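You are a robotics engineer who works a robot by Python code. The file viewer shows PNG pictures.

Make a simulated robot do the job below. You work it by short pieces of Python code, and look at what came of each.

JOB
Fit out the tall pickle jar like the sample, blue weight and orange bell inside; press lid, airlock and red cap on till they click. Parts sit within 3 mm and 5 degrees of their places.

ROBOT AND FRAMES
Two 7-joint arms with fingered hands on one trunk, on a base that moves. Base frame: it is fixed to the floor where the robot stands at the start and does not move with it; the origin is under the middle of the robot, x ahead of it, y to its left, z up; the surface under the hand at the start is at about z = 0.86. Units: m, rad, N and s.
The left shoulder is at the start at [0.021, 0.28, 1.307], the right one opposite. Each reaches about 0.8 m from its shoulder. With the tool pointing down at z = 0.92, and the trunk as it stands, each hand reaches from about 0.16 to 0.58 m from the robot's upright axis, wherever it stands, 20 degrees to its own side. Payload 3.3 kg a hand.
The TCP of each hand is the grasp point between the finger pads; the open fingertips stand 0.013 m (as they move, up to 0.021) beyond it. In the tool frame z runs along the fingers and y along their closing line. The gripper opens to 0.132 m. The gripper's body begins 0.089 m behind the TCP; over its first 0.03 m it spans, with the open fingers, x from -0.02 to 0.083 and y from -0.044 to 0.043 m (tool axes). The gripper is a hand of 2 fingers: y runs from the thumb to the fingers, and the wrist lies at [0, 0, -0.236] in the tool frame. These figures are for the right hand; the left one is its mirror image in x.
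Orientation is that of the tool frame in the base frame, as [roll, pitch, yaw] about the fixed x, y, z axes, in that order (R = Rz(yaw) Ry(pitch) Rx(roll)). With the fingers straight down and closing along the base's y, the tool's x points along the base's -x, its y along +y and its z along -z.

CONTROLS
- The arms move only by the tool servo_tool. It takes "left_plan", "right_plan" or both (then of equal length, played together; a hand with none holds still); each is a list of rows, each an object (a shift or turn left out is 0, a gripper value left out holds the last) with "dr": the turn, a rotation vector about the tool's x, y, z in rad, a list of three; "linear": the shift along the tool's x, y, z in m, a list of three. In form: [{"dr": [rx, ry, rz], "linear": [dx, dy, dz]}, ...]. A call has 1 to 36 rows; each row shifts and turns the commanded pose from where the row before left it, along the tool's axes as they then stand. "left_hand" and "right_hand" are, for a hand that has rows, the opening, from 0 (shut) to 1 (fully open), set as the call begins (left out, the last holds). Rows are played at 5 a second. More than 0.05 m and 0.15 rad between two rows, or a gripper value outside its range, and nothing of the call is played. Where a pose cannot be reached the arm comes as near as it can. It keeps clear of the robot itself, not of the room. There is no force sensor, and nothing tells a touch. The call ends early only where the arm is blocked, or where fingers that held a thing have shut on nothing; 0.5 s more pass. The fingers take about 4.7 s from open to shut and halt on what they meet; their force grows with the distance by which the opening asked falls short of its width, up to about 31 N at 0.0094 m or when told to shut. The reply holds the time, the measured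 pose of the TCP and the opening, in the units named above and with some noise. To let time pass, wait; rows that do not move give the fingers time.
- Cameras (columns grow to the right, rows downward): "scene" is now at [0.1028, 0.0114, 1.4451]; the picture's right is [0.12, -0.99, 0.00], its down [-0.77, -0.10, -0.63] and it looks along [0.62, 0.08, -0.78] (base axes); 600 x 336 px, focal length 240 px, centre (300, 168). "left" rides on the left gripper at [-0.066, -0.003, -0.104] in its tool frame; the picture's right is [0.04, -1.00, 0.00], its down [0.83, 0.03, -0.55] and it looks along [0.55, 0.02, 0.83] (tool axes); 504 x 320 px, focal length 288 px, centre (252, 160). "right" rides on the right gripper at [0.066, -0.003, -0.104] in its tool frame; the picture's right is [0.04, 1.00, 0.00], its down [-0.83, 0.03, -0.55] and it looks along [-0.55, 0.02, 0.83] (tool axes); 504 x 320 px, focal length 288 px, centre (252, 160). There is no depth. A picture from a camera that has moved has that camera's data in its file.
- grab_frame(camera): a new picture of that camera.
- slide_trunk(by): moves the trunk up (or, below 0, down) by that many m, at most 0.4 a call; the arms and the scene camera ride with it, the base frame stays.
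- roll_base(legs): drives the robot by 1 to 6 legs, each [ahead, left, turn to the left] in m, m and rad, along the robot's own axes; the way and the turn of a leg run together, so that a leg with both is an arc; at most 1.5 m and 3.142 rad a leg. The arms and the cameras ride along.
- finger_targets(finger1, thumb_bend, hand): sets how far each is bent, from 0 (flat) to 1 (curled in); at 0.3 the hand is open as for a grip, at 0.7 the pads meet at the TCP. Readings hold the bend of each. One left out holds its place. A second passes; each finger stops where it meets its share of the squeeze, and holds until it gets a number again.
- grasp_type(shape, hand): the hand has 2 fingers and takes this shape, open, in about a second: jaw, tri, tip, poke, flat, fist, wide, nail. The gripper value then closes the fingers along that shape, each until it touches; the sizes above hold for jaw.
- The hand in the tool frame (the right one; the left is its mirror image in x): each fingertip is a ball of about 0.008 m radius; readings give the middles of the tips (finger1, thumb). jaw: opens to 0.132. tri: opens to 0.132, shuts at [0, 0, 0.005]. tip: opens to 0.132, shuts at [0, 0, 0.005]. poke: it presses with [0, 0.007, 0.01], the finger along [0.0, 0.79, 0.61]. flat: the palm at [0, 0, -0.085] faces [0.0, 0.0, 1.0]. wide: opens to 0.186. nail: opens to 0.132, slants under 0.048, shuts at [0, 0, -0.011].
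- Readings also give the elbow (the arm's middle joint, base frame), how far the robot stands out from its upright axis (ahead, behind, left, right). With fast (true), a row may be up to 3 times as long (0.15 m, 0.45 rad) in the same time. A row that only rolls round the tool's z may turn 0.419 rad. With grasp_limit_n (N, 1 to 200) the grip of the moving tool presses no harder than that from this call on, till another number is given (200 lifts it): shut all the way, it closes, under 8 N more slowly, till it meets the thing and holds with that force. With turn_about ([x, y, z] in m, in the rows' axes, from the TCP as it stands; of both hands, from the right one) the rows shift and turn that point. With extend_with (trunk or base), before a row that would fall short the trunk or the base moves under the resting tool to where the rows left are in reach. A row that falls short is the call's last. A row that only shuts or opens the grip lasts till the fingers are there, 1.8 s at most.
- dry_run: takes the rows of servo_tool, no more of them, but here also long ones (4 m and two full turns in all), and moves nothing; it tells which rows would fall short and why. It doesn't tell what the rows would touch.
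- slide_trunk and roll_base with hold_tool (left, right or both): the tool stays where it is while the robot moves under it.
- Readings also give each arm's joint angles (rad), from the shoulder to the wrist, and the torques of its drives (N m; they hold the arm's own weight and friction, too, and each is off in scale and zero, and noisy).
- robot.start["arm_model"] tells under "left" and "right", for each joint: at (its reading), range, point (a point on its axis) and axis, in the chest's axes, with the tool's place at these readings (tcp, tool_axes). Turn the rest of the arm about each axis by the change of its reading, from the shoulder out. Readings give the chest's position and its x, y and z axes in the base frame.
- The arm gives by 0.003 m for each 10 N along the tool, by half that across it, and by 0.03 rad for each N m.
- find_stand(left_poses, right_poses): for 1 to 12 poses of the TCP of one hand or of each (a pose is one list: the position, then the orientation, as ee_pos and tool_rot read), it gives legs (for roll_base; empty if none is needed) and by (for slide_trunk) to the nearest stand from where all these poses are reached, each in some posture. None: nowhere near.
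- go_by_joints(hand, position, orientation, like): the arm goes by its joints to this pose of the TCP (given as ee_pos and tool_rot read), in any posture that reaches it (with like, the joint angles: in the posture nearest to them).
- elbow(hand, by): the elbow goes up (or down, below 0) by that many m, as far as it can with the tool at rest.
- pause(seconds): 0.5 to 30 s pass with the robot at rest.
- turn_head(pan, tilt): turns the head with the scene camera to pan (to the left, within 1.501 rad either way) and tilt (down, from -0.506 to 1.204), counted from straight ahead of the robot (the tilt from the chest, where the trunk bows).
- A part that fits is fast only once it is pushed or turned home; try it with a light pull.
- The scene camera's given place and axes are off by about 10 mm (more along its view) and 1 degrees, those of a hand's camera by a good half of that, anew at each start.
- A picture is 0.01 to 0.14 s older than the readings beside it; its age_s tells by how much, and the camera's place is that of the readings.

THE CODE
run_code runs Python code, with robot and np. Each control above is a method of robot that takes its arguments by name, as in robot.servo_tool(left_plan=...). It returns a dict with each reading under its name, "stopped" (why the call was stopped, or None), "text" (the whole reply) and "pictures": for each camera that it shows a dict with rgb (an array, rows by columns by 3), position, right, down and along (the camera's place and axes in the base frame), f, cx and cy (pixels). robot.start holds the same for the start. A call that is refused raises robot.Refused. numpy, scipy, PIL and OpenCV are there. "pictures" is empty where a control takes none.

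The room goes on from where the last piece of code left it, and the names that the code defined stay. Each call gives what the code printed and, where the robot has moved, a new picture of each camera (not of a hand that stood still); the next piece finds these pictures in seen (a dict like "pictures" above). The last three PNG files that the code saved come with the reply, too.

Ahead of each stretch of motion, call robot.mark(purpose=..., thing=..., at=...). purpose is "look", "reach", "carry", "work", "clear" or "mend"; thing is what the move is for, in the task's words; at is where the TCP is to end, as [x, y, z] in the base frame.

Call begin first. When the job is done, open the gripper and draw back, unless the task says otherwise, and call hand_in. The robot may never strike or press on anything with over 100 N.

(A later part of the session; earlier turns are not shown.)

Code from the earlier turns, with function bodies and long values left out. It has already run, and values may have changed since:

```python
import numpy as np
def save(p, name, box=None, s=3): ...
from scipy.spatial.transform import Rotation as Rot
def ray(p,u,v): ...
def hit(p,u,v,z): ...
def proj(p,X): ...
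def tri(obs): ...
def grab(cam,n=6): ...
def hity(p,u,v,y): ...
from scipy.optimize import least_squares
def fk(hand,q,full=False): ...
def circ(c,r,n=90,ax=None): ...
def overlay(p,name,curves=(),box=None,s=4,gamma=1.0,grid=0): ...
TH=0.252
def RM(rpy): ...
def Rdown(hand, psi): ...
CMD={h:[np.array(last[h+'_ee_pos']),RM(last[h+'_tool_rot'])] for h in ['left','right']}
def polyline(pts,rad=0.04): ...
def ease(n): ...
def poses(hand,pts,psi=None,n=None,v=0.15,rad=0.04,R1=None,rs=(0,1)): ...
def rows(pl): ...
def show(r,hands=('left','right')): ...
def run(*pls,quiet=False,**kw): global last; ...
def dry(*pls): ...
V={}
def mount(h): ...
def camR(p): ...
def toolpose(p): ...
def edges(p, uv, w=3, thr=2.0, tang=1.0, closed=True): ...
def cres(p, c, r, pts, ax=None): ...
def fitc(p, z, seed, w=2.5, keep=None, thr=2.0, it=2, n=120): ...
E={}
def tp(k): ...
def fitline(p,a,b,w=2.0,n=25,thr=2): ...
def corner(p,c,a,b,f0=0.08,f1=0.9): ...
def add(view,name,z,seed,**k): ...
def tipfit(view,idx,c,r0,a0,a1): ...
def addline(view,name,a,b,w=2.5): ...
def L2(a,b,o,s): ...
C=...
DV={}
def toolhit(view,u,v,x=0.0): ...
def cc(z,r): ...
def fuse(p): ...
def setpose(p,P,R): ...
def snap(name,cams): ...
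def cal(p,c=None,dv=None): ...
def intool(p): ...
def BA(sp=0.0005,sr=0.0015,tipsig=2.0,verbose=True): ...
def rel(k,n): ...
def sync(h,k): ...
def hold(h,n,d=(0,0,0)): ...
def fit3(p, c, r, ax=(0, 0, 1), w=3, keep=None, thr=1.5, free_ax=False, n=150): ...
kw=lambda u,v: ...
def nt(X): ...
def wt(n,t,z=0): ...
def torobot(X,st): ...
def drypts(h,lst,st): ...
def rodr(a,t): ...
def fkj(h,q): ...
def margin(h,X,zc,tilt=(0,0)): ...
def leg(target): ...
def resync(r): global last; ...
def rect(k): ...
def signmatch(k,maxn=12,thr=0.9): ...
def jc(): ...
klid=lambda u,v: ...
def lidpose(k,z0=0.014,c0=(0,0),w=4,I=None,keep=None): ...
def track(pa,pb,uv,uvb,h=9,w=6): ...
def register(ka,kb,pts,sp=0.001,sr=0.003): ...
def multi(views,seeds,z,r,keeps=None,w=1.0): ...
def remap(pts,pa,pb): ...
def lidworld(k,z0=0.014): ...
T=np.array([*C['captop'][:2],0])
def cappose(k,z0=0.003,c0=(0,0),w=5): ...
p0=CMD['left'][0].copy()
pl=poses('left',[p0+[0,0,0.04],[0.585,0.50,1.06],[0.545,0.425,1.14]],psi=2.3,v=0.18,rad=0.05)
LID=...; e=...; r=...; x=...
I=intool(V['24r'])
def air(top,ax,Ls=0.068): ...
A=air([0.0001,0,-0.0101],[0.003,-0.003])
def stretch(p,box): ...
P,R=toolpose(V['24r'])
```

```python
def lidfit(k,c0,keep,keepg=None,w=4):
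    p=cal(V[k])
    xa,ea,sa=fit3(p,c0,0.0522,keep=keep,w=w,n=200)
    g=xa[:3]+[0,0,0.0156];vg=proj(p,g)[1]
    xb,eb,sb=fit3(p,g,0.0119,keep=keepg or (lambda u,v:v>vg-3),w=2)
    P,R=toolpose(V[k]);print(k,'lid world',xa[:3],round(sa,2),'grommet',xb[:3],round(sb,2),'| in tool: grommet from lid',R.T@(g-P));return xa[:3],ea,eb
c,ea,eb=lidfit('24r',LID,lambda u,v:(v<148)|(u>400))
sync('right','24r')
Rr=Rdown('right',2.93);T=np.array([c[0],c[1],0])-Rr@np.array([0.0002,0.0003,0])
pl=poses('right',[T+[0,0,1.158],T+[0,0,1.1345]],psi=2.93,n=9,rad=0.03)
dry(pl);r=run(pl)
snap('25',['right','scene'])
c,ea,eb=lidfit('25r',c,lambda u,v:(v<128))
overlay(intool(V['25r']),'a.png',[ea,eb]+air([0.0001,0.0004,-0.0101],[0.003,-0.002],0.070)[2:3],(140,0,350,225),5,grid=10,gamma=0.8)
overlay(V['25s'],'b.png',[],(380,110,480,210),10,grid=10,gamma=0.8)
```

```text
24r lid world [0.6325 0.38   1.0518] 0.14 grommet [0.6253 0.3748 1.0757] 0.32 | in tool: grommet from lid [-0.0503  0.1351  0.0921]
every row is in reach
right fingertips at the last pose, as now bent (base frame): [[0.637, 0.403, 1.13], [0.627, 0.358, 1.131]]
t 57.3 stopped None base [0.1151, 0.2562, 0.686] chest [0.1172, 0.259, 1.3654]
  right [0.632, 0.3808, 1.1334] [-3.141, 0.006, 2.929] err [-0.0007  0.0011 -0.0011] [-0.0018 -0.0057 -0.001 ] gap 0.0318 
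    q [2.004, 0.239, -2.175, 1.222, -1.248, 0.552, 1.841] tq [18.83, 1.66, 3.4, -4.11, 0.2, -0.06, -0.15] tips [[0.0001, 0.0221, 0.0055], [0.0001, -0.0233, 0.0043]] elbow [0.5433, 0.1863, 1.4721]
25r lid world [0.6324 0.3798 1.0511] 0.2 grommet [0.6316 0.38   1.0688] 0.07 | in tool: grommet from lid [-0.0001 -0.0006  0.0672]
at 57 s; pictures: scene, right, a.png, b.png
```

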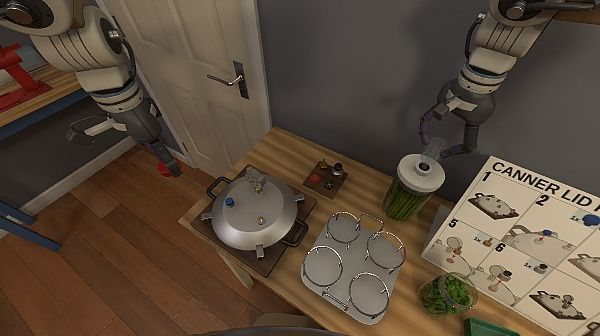

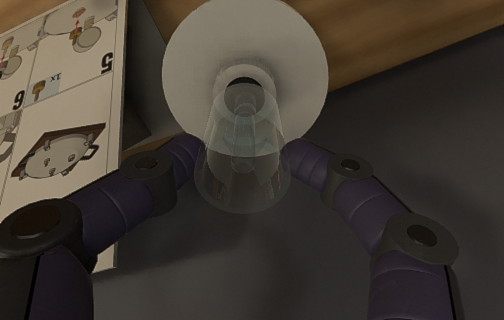

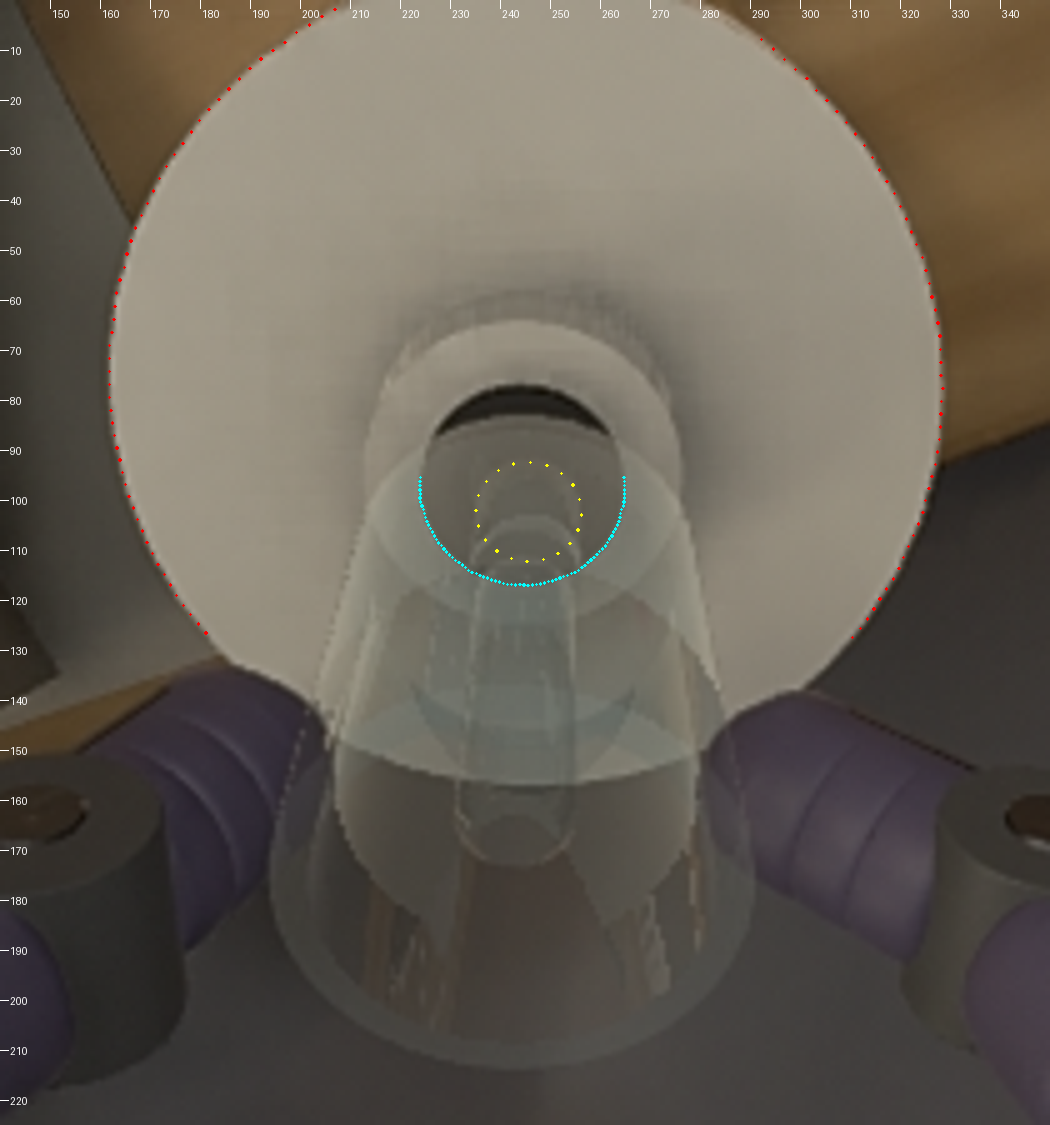

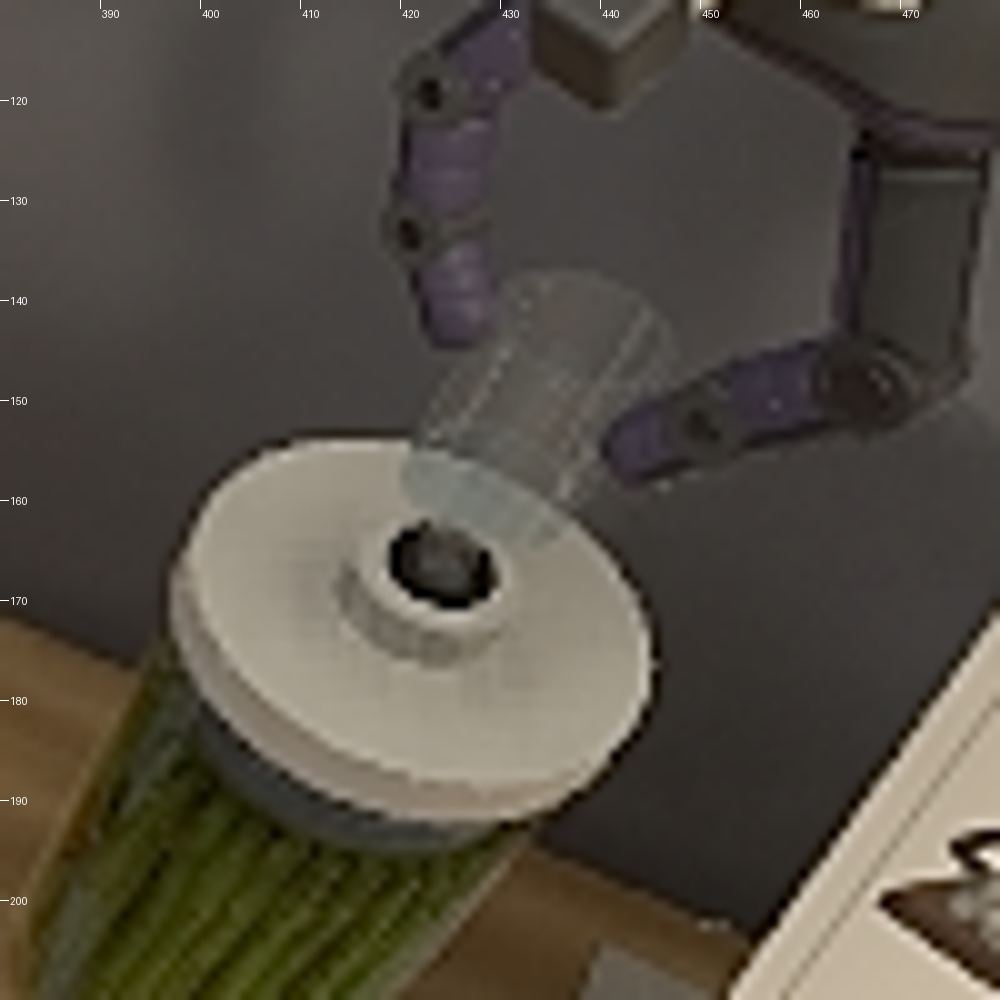

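```python
sync('right','25r');LIDC=c.copy()
Rr=CMD['right'][1].copy();Rr=Rot.from_matrix([Rr,Rdown('right',2.93)]).mean().as_matrix()
tipo=Rr@np.array([0.0003,0.0003,0.060]);T=np.array([c[0]-tipo[0],c[1]-tipo[1],0])
r=run(poses('right',[T+[0,0,1.130],T+[0,0,1.112]],R1=Rr,n=7,rad=0.002))
def airpose(k,z0=-0.0101):
    I=intool(V[k]);x,e,sd=fit3(I,[0,0.0003,z0],0.0178,keep=lambda u,v:v>176,thr=0.6,w=2.5,n=200)
    c,ea,eb=lidfit(k,LIDC,lambda u,v:(v<128));P,R=toolpose(V[k]);top=P+R@x[:3]
    print('   airlock top in tool',x[:3],round(sd,2),'top - lid',top-c);return x,e,ea
airpose('25r')
snap('26',['right','scene']);x,e,ea=airpose('26r')
overlay(intool(V['26r']),'a.png',[ea,e],(130,0,360,235),5,grid=10,gamma=0.7)
```

```text
t 59.1 stopped None base [0.1151, 0.2563, 0.686] chest [0.1172, 0.2591, 1.3653]
  right [0.6323, 0.3808, 1.1118] [3.141, -0.004, 2.931] err [-0.0001  0.0012 -0.0002] [0.0032 0.0064 0.0016] gap 0.0318 
    q [1.955, 0.258, -2.168, 1.232, -1.216, 0.508, 1.85] tq [19.04, 1.5, 3.31, -4.3, 0.23, -0.11, -0.24] tips [[0.0001, 0.0221, 0.0055], [0.0001, -0.0233, 0.0043]] elbow [0.5487, 0.181, 1.4608]
25r lid world [0.6324 0.3798 1.0511] 0.2 grommet [0.6316 0.38   1.0687] 0.08 | in tool: grommet from lid [-0.0001 -0.0006  0.0672]
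   airlock top in tool [ 0.0001  0.0007 -0.0102] 0.11 top - lid [-0.0003  0.0016  0.093 ]
26r lid world [0.6318 0.3803 1.0508] 0.23 grommet [0.6315 0.3804 1.0674] 0.1 | in tool: grommet from lid [0.0004 0.     0.0455]
   airlock top in tool [ 0.0004  0.0007 -0.0105] 0.14 top - lid [0.0003 0.0005 0.0715]
at 59 s; pictures: scene, right, a.png
```

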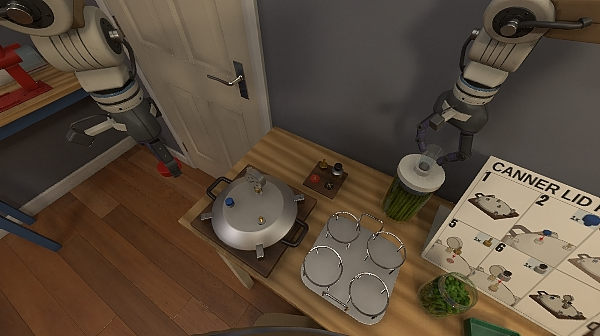

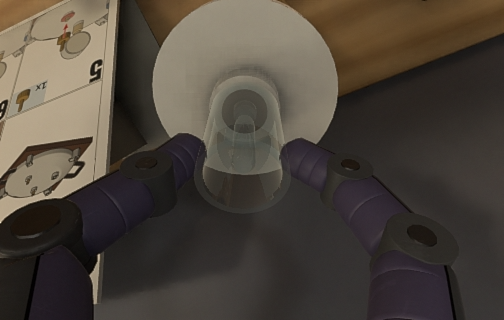

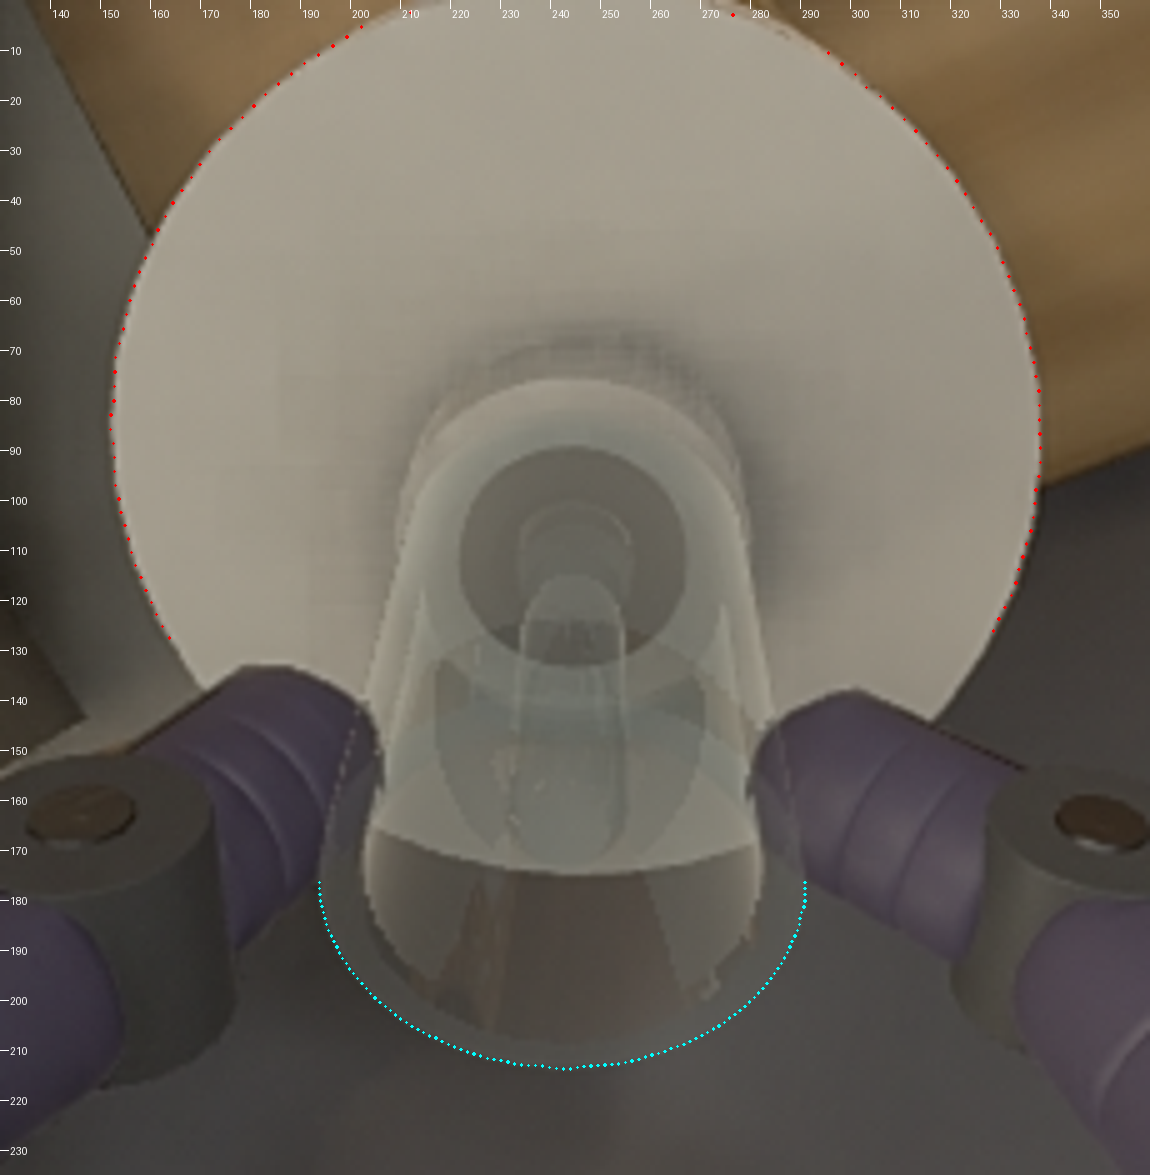

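```python
robot.mark(purpose='work',thing='press the airlock into the lid till it clicks',at=[0.632,0.380,1.105])
T=T+Rr@np.array([0,-0.0004,0])
r=run(poses('right',[T+[0,0,1.096]],n=6),grasp_limit_n=28)
snap('27',['right','scene']);x,e,ea=airpose('27r',-0.011)
overlay(intool(V['27r']),'a.png',[ea,e],(130,0,360,235),5,grid=10,gamma=0.7)
print(r['left_finger_gap'])
```

```text
t 60.5 stopped None base [0.1151, 0.2562, 0.686] chest [0.1147, 0.258, 1.3646]
  right [0.6311, 0.3801, 1.1065] [3.139, 0.0, 2.928] err [-0.0013  0.0009  0.0105] [ 0.0043  0.002  -0.0014] gap 0.0327 
    q [1.936, 0.257, -2.168, 1.222, -1.208, 0.496, 1.848] tq [6.04, 1.27, 0.73, -1.72, 0.56, -0.65, -0.19] tips [[0.0003, 0.0217, 0.0028], [0.0001, -0.0233, 0.0043]] elbow [0.5505, 0.1832, 1.4565]
27r lid world [0.6319 0.3795 1.0518] 0.21 grommet [0.631  0.3798 1.0693] 0.08 | in tool: grommet from lid [-0.0007 -0.0004  0.0397]
   airlock top in tool [ 0.0004  0.0004 -0.0112] 0.56 top - lid [-0.0009  0.0008  0.0665]
0.0396
at 61 s; pictures: scene, right, a.png
```

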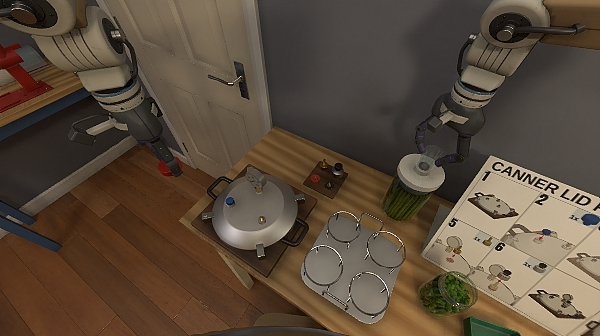

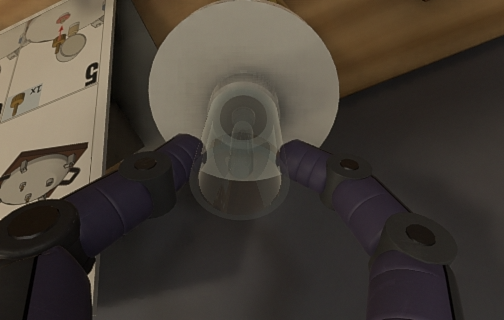

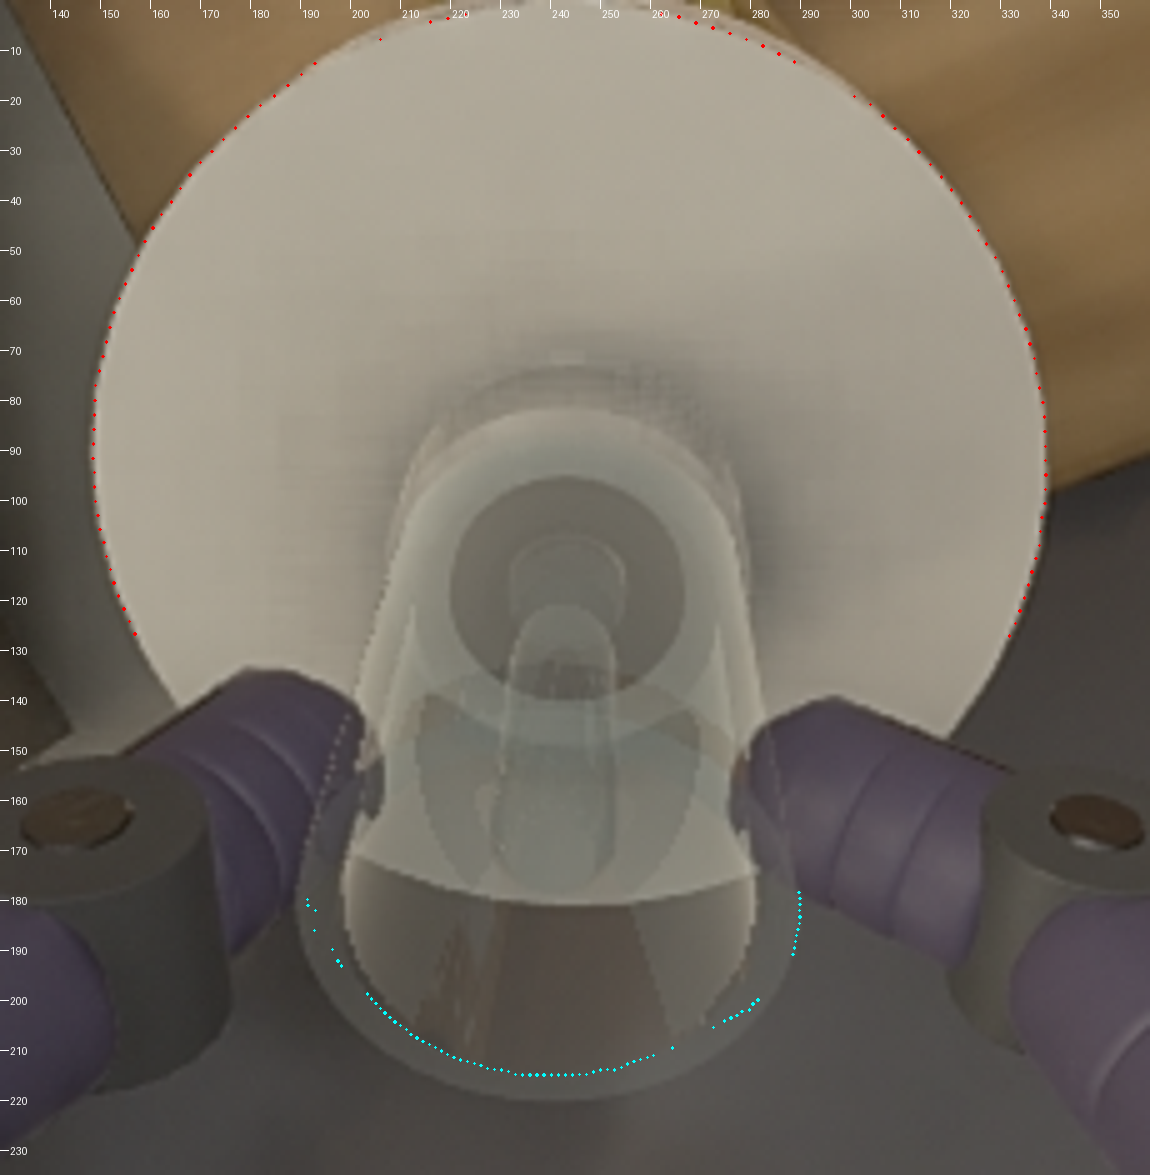

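```python
def airpose(k,seed):
    I=intool(V[k]);seed=np.array(seed,float)
    s=least_squares(lambda y:cres(I,y,0.0178,seed),[0,0,-0.01],x_scale=1e-3)
    vc=proj(I,s.x)[1]
    x,e,sd=fit3(I,s.x,0.0178,keep=lambda u,v:v>vc,thr=0.6,w=1.3,n=200)
    c,ea,eb=lidfit(k,LIDC,lambda u,v:(v<128));P,R=toolpose(V[k]);top=P+R@x[:3]
    print('   airlock top in tool',x[:3],round(sd,2),'top - lid',top-c);return x,e,ea
x,e,ea=airpose('27r',[(189.3,182),(289.7,184),(240,220),(203,207),(277,208)])
Wq=cal(V['6s'],dv=DV['6s'])
sl=np.array([0.7424,-0.3137,1.0504])
cs=[circ(sl,0.0522),circ(sl+[0,0,0.0126],0.0191,40),circ(sl+[0,0,0.0156],0.0119,30),circ(sl+[0,0,0.0695],0.021,40),circ(sl+[0,0,0.0575],0.021,40),circ(sl+[0,0,0.027],0.0106,30)]
overlay(Wq,'a.png',cs,(432,82,492,136),18,grid=10,gamma=0.7)
overlay(cal(V['5s'],dv=DV['5s']),'b.png',cs,(415,52,475,106),18,grid=10,gamma=0.7)
```

```text
27r lid world [0.6319 0.3795 1.0518] 0.21 grommet [0.631  0.3798 1.0693] 0.08 | in tool: grommet from lid [-0.0007 -0.0004  0.0397]
   airlock top in tool [ 0.0002 -0.0002 -0.014 ] 0.09 top - lid [-0.0009  0.0002  0.0693]
at 61 s; pictures: a.png, b.png
```

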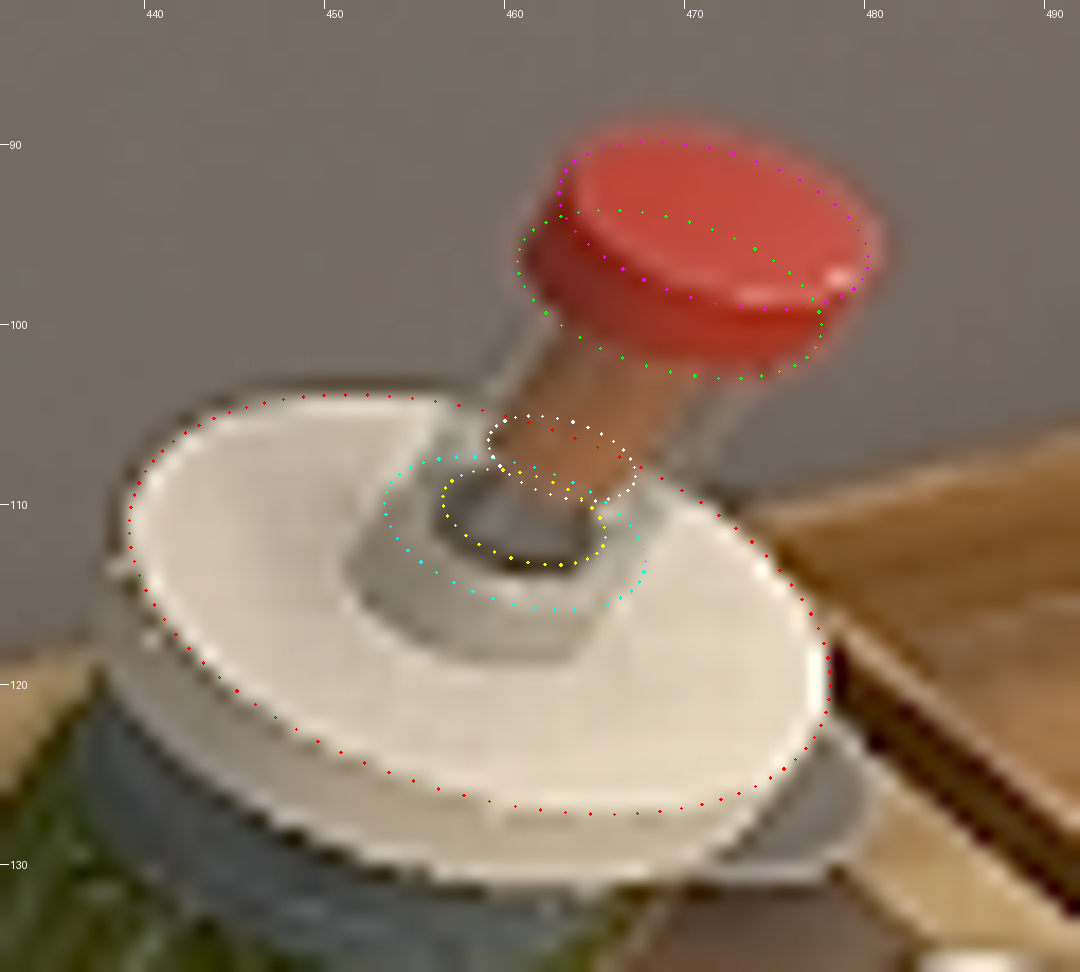

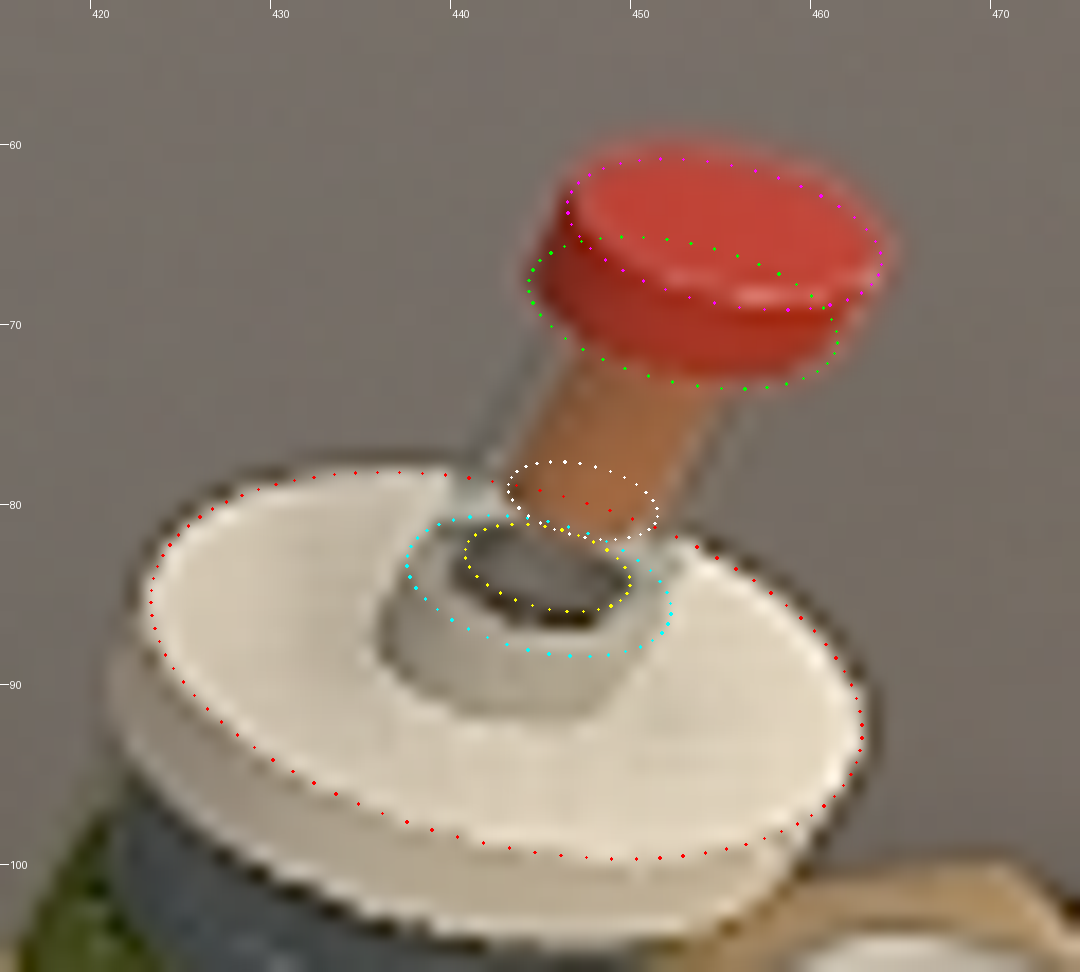

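```python
robot.mark(purpose='work',thing='check the airlock with a light pull',at=[0.632,0.380,1.112])
r=run(poses('right',[T+[0,0,1.1125]],n=6),grasp_limit_n=3)
snap('28',['right','scene'])
c,ea,eb=lidfit('28r',LIDC,lambda u,v:(v<128))
I=intool(V['28r']);P,R=toolpose(V['28r'])
overlay(I,'a.png',[circ(R.T@(c+[-0.0005,0,0.0693]-P),0.0178,40)],(130,0,360,235),5,grid=10,gamma=0.7)
```

```text
t 62.1 stopped None base [0.1151, 0.2563, 0.686] chest [0.1169, 0.2601, 1.3646]
  right [0.6322, 0.3797, 1.1117] [3.14, -0.003, 2.928] err [-0.0002  0.0005 -0.0008] [ 0.004   0.0052 -0.0014] gap 0.0305 
    q [1.951, 0.262, -2.157, 1.234, -1.225, 0.501, 1.848] tq [22.15, 1.61, 3.51, -4.96, 0.03, -0.27, -0.23] tips [[0.0001, 0.0235, 0.0047], [-0.0004, -0.0237, 0.0046]] elbow [0.55, 0.1833, 1.4577]
28r lid world [0.6323 0.3799 1.0517] 0.23 grommet [0.6316 0.38   1.0689] 0.1 | in tool: grommet from lid [0.     0.0003 0.0448]
at 62 s; pictures: scene, right, a.png
```

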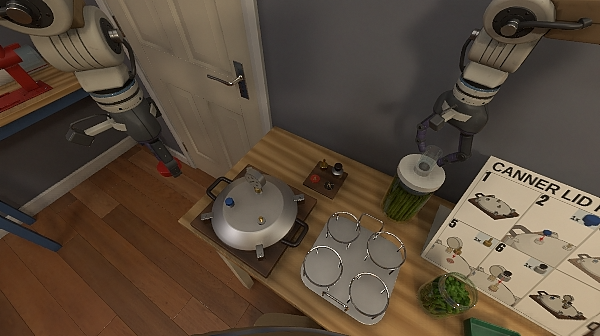

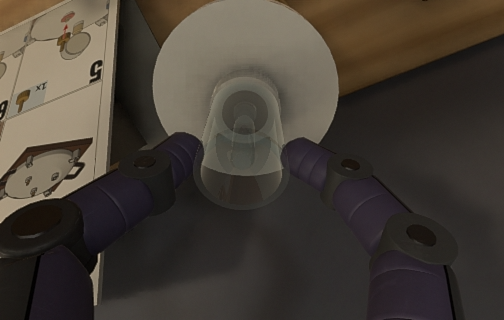

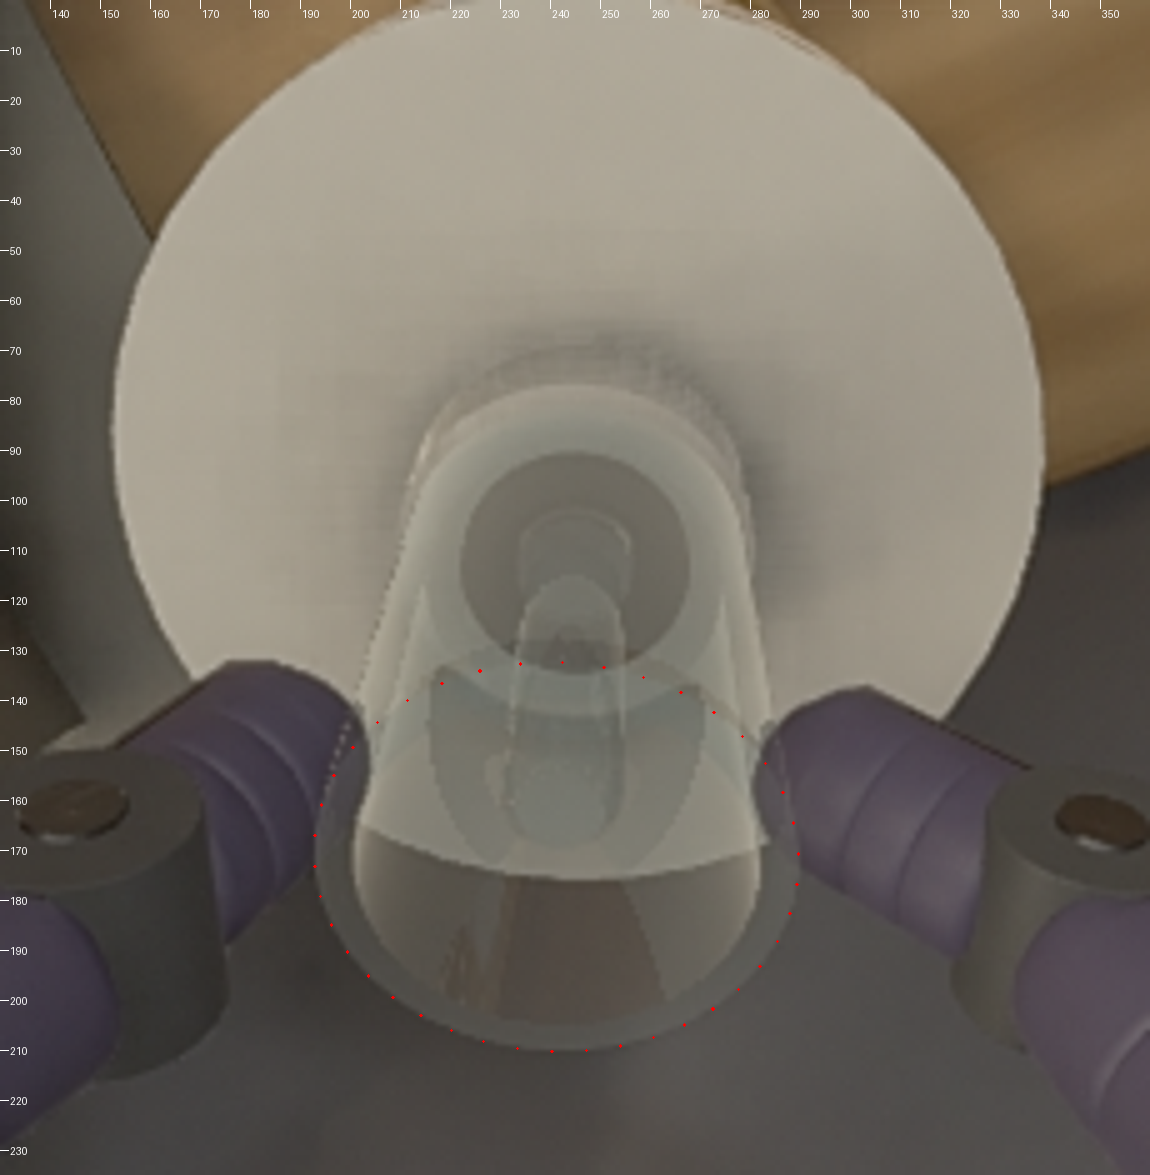

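```python
x,e,ea=airpose('28r',[(193,173),(289.5,174),(240,210),(206,197),(277,198)])
BELL=np.array([*C['belltop'][:3]]);print(BELL,nt(BELL),fitc(cal(V['24r']),BELL[2],C['belltop'][[0,1,3]],w=2)[0])
sync('right','28r');p0=CMD['right'][0].copy()
pl=poses('right',[p0+[0,0,0.033],wt(0.60,0.13,1.125),wt(0.575,-0.06,1.01),[BELL[0],BELL[1],0.965],[BELL[0],BELL[1],0.94]],psi=2.93,v=0.18,rad=0.035)
pl['poses']=[(p0,CMD['right'][1])]+pl['poses']
t=robot.dry_run(right_plan=rows(pl))['text'];print(t)
if t.startswith('every row'):
    robot.mark(purpose='reach',thing='orange bell',at=[float(BELL[0]),float(BELL[1]),0.894])
    r=run(pl,right_hand=0.37)
    snap('29',['right','scene'])
    overlay(cal(V['29r']),'a.png',[circ(BELL,0.0106,30)],(170,40,320,170),8,grid=10,gamma=0.7)
```

```text
28r lid world [0.6323 0.3799 1.0517] 0.23 grommet [0.6316 0.38   1.0689] 0.1 | in tool: grommet from lid [0.     0.0003 0.0448]
   airlock top in tool [ 0.0009  0.0003 -0.009 ] 0.08 top - lid [-0.0007  0.      0.0693]
[ 0.5465 -0.0383  0.8945] [ 0.5197 -0.1733  0.8945] [ 0.5452 -0.0379  0.0103]
every row is in reach
right fingertips at the last pose, as now bent (base frame): [[0.553, -0.016, 0.936], [0.543, -0.063, 0.936]]
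t 67.6 stopped None base [0.1151, 0.2562, 0.686] chest [0.1157, 0.2573, 1.3639]
  right [0.5477, -0.0374, 0.9419] [-3.141, -0.001, 2.928] err [0.0012 0.0009 0.0019] [-0.0004  0.0011 -0.002 ] gap 0.0472 
    q [1.581, 1.754, -2.169, 2.114, -1.051, -0.291, 1.175] tq [3.6, 0.31, 3.36, -0.23, 0.07, 0.05, -0.15] tips [[-0.0004, 0.0328, 0.005], [0.0004, -0.0338, 0.0048]] elbow [0.4679, -0.1953, 1.3499]
at 68 s; pictures: scene, right, a.png
```

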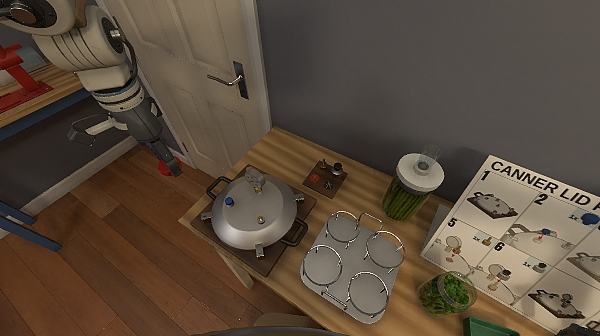

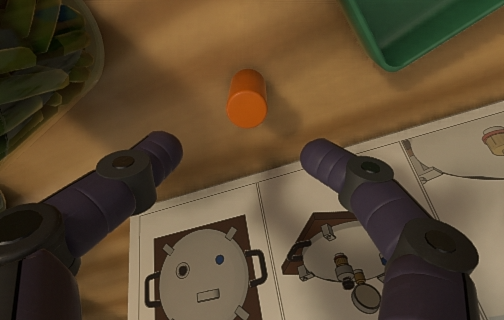

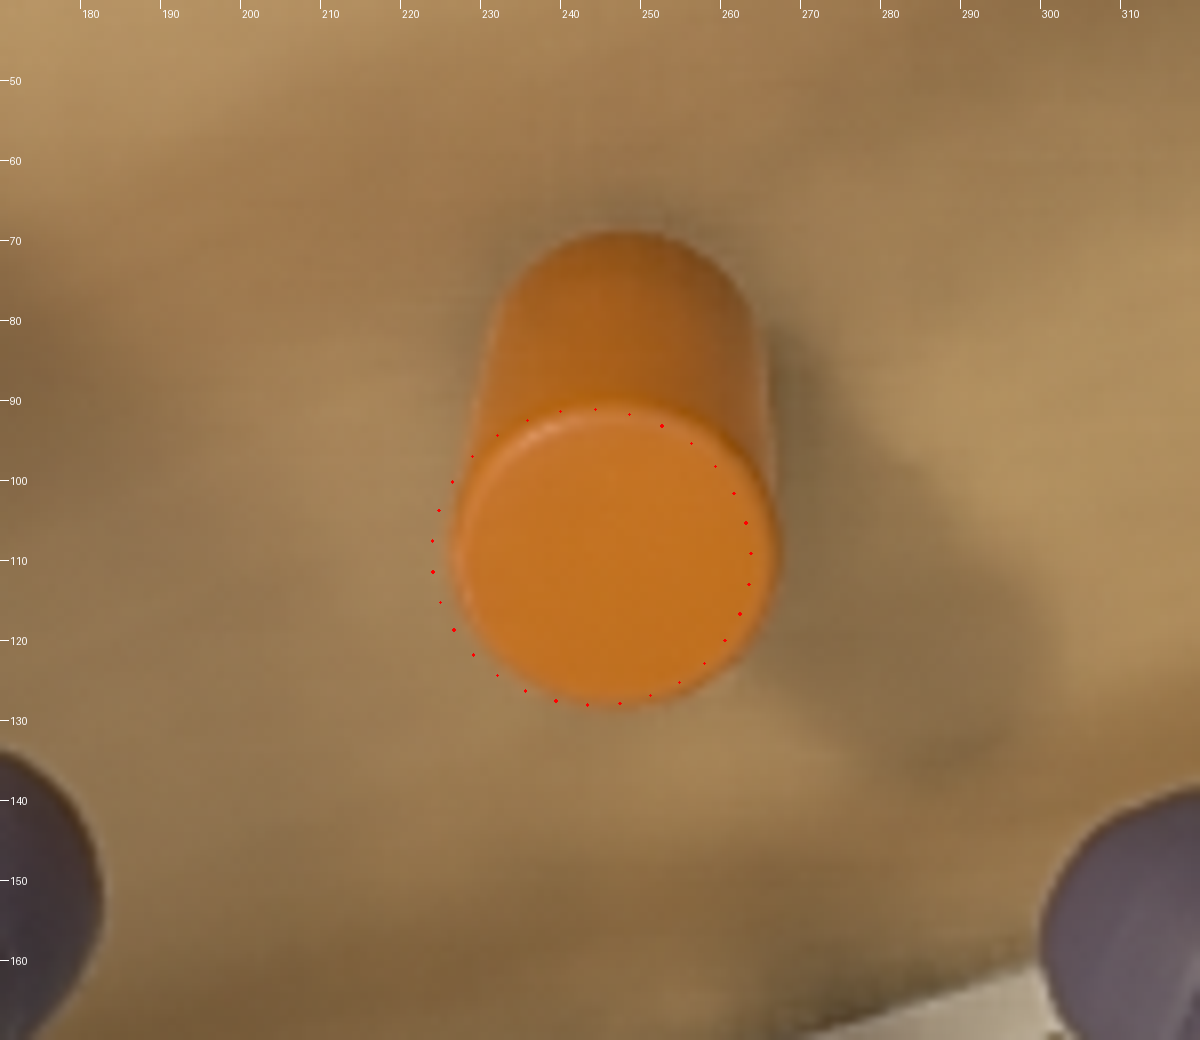

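```python
p=cal(V['29r'])
x,e29,sd=fitc(p,BELL[2],[(226,109),(267.3,109),(246.5,128.5),(246.5,90.3)],w=1.2,keep=lambda u,v:v>104);print(x,sd)
xb,eb,sd=fitc(p,0.861,[(248,68.7),(234,76),(262,76)],w=1.2,keep=lambda u,v:v<79)
s=least_squares(lambda z:cres(p,[x[0],x[1],z[0]],x[2],eb),[0.861]);print('bell bottom z',s.x,s.fun.std())
sync('right','29r');T=np.array([x[0],x[1],0])
r=run(poses('right',[T+[0,0,0.915],T+[0,0,0.8965]],psi=2.93,n=6),right_hand=0.265)
snap('30',['right'])
overlay(cal(V['30r']),'a.png',[circ([x[0],x[1],BELL[2]],x[2],30)],(160,80,320,200),8,grid=10,gamma=0.7)
```

```text
[ 0.5466 -0.037   0.0107] 0.24801175909109546
bell bottom z [0.8563] 0.3344296511667039
t 69.2 stopped None base [0.1151, 0.2563, 0.686] chest [0.1158, 0.2574, 1.3639]
  right [0.5467, -0.0377, 0.895] [-3.139, -0.003, 2.932] err [ 0.0001 -0.0007 -0.0015] [-0.0019  0.0035  0.002 ] gap 0.0357 
    q [1.475, 1.613, -2.327, 2.0, -0.763, -0.314, 1.143] tq [3.41, 1.86, 2.84, -0.29, 0.15, -0.08, -0.21] tips [[0.0001, 0.026, 0.0046], [0.0001, -0.0253, 0.0054]] elbow [0.4933, -0.1705, 1.348]
at 69 s; pictures: scene, right, a.png
```

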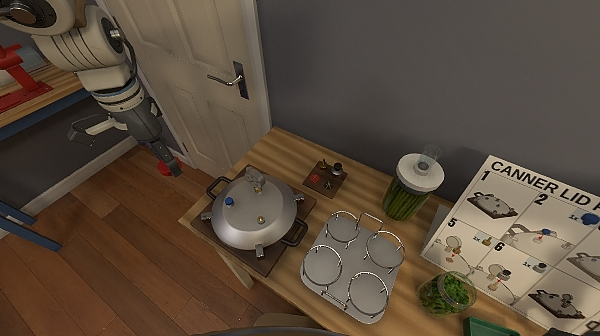

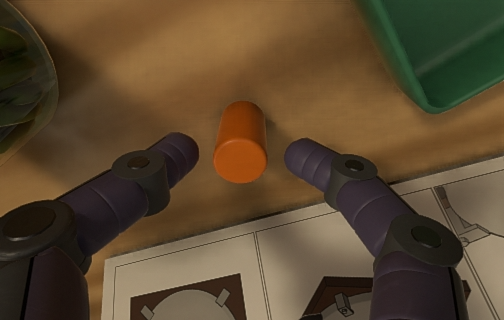

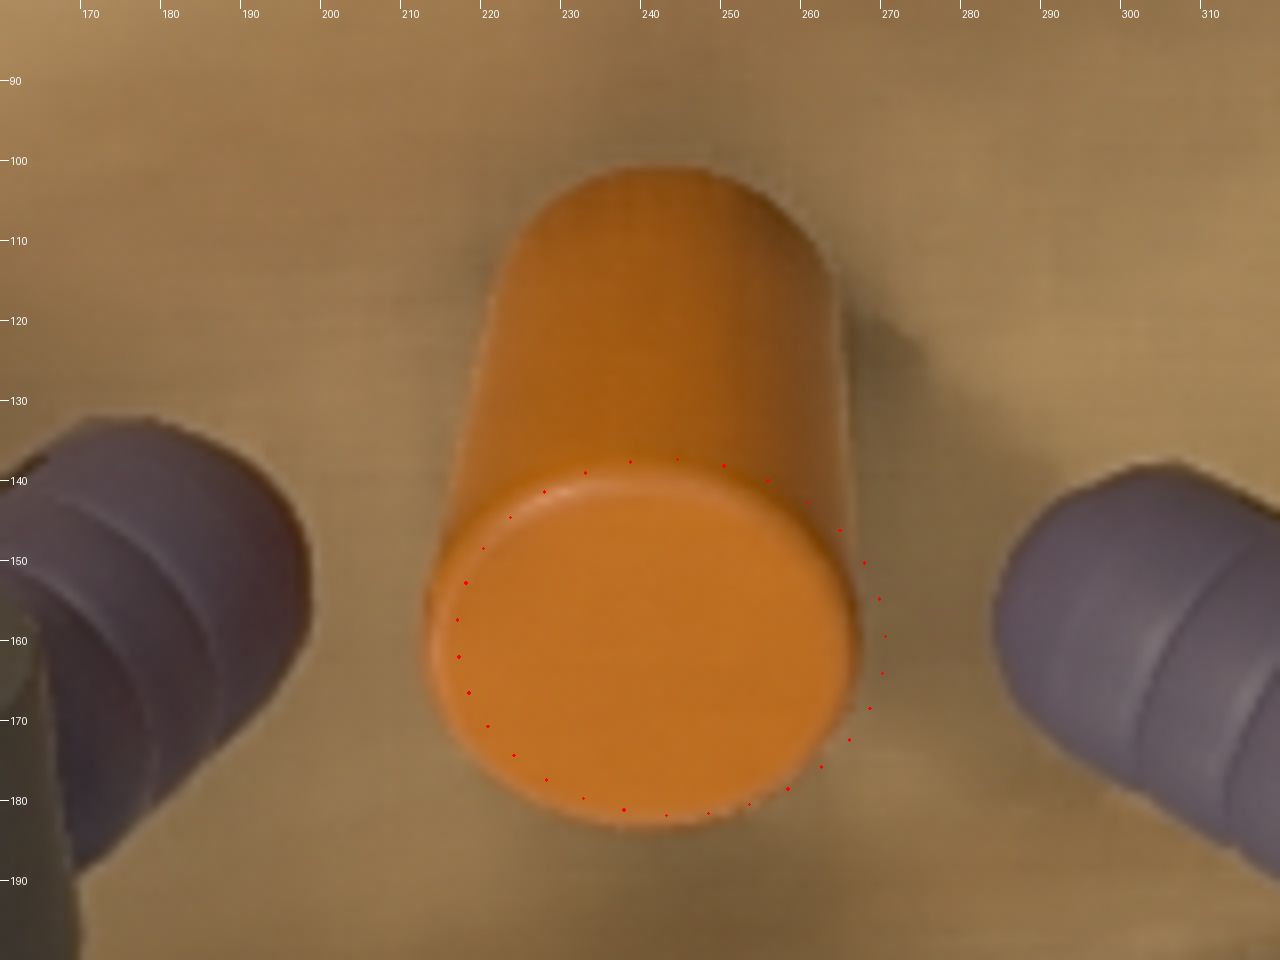

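```python
def bellpose(k,x0,w=2.5,H=None):
    I=intool(V[k]);x0=np.array(x0,float);vc=proj(I,x0)[1]
    x,e,sd=fit3(I,x0,0.0107,keep=lambda u,v:(v>vc+9)|(v<vc-14),w=w,n=120)
    out=[e]
    if H:
        b=x[:3]+[0,0,H];vb=proj(I,b)[1]
        for it in range(2):
            eb=edges(I,proj(I,circ(b,0.0107,100)),3 if it==0 else 1.3,1.5);eb=eb[~np.isnan(eb[:,0])];eb=eb[eb[:,1]<vb-6,:2]
            s=least_squares(lambda y:cres(I,[y[0],y[1],x[2]+H],0.0107,eb),b[:2],x_scale=1e-3,loss='soft_l1',f_scale=0.3);b[:2]=s.x
        out.append(eb);print(k,'bell top',x[:3],round(sd,2),'bottom',b,round(s.fun.std(),2));return x[:3],b,out
    print(k,x[:3],sd);return x[:3],None,out
bellpose('30r',[0,-0.0005,-0.0003],H=0.037)
sync('right','30r')
r=run(hold('right',4),right_hand=0.0,grasp_limit_n=5)
snap('31',['right'])
bt,bb,es=bellpose('31r',[0,-0.0003,-0.0003],H=0.037)
overlay(V['31r'],'a.png',es,(160,80,320,200),8,grid=10,gamma=0.7)
```

```text
30r bell top [-0.0003 -0.0006  0.0009] 0.3 bottom [-0.0002 -0.0005  0.0379] 0.21
t 70.9 stopped None base [0.1151, 0.2563, 0.686] chest [0.1158, 0.2574, 1.3639]
  right [0.5467, -0.0378, 0.895] [-3.141, -0.003, 2.932] err [-0.      0.0002 -0.0005] [0.0014 0.0004 0.0007] gap 0.0169 
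    q [1.475, 1.614, -2.325, 2.0, -0.763, -0.314, 1.143] tq [4.34, 2.57, 2.77, -0.02, 0.1, 0.03, -0.22] tips [[0.0002, 0.0165, 0.0041], [-0.0001, -0.017, 0.0054]] elbow [0.4945, -0.1744, 1.3472]
31r bell top [-0.0003  0.0005  0.0006] 0.34 bottom [-0.      0.001   0.0376] 0.25
at 71 s; pictures: scene, right, a.png
```

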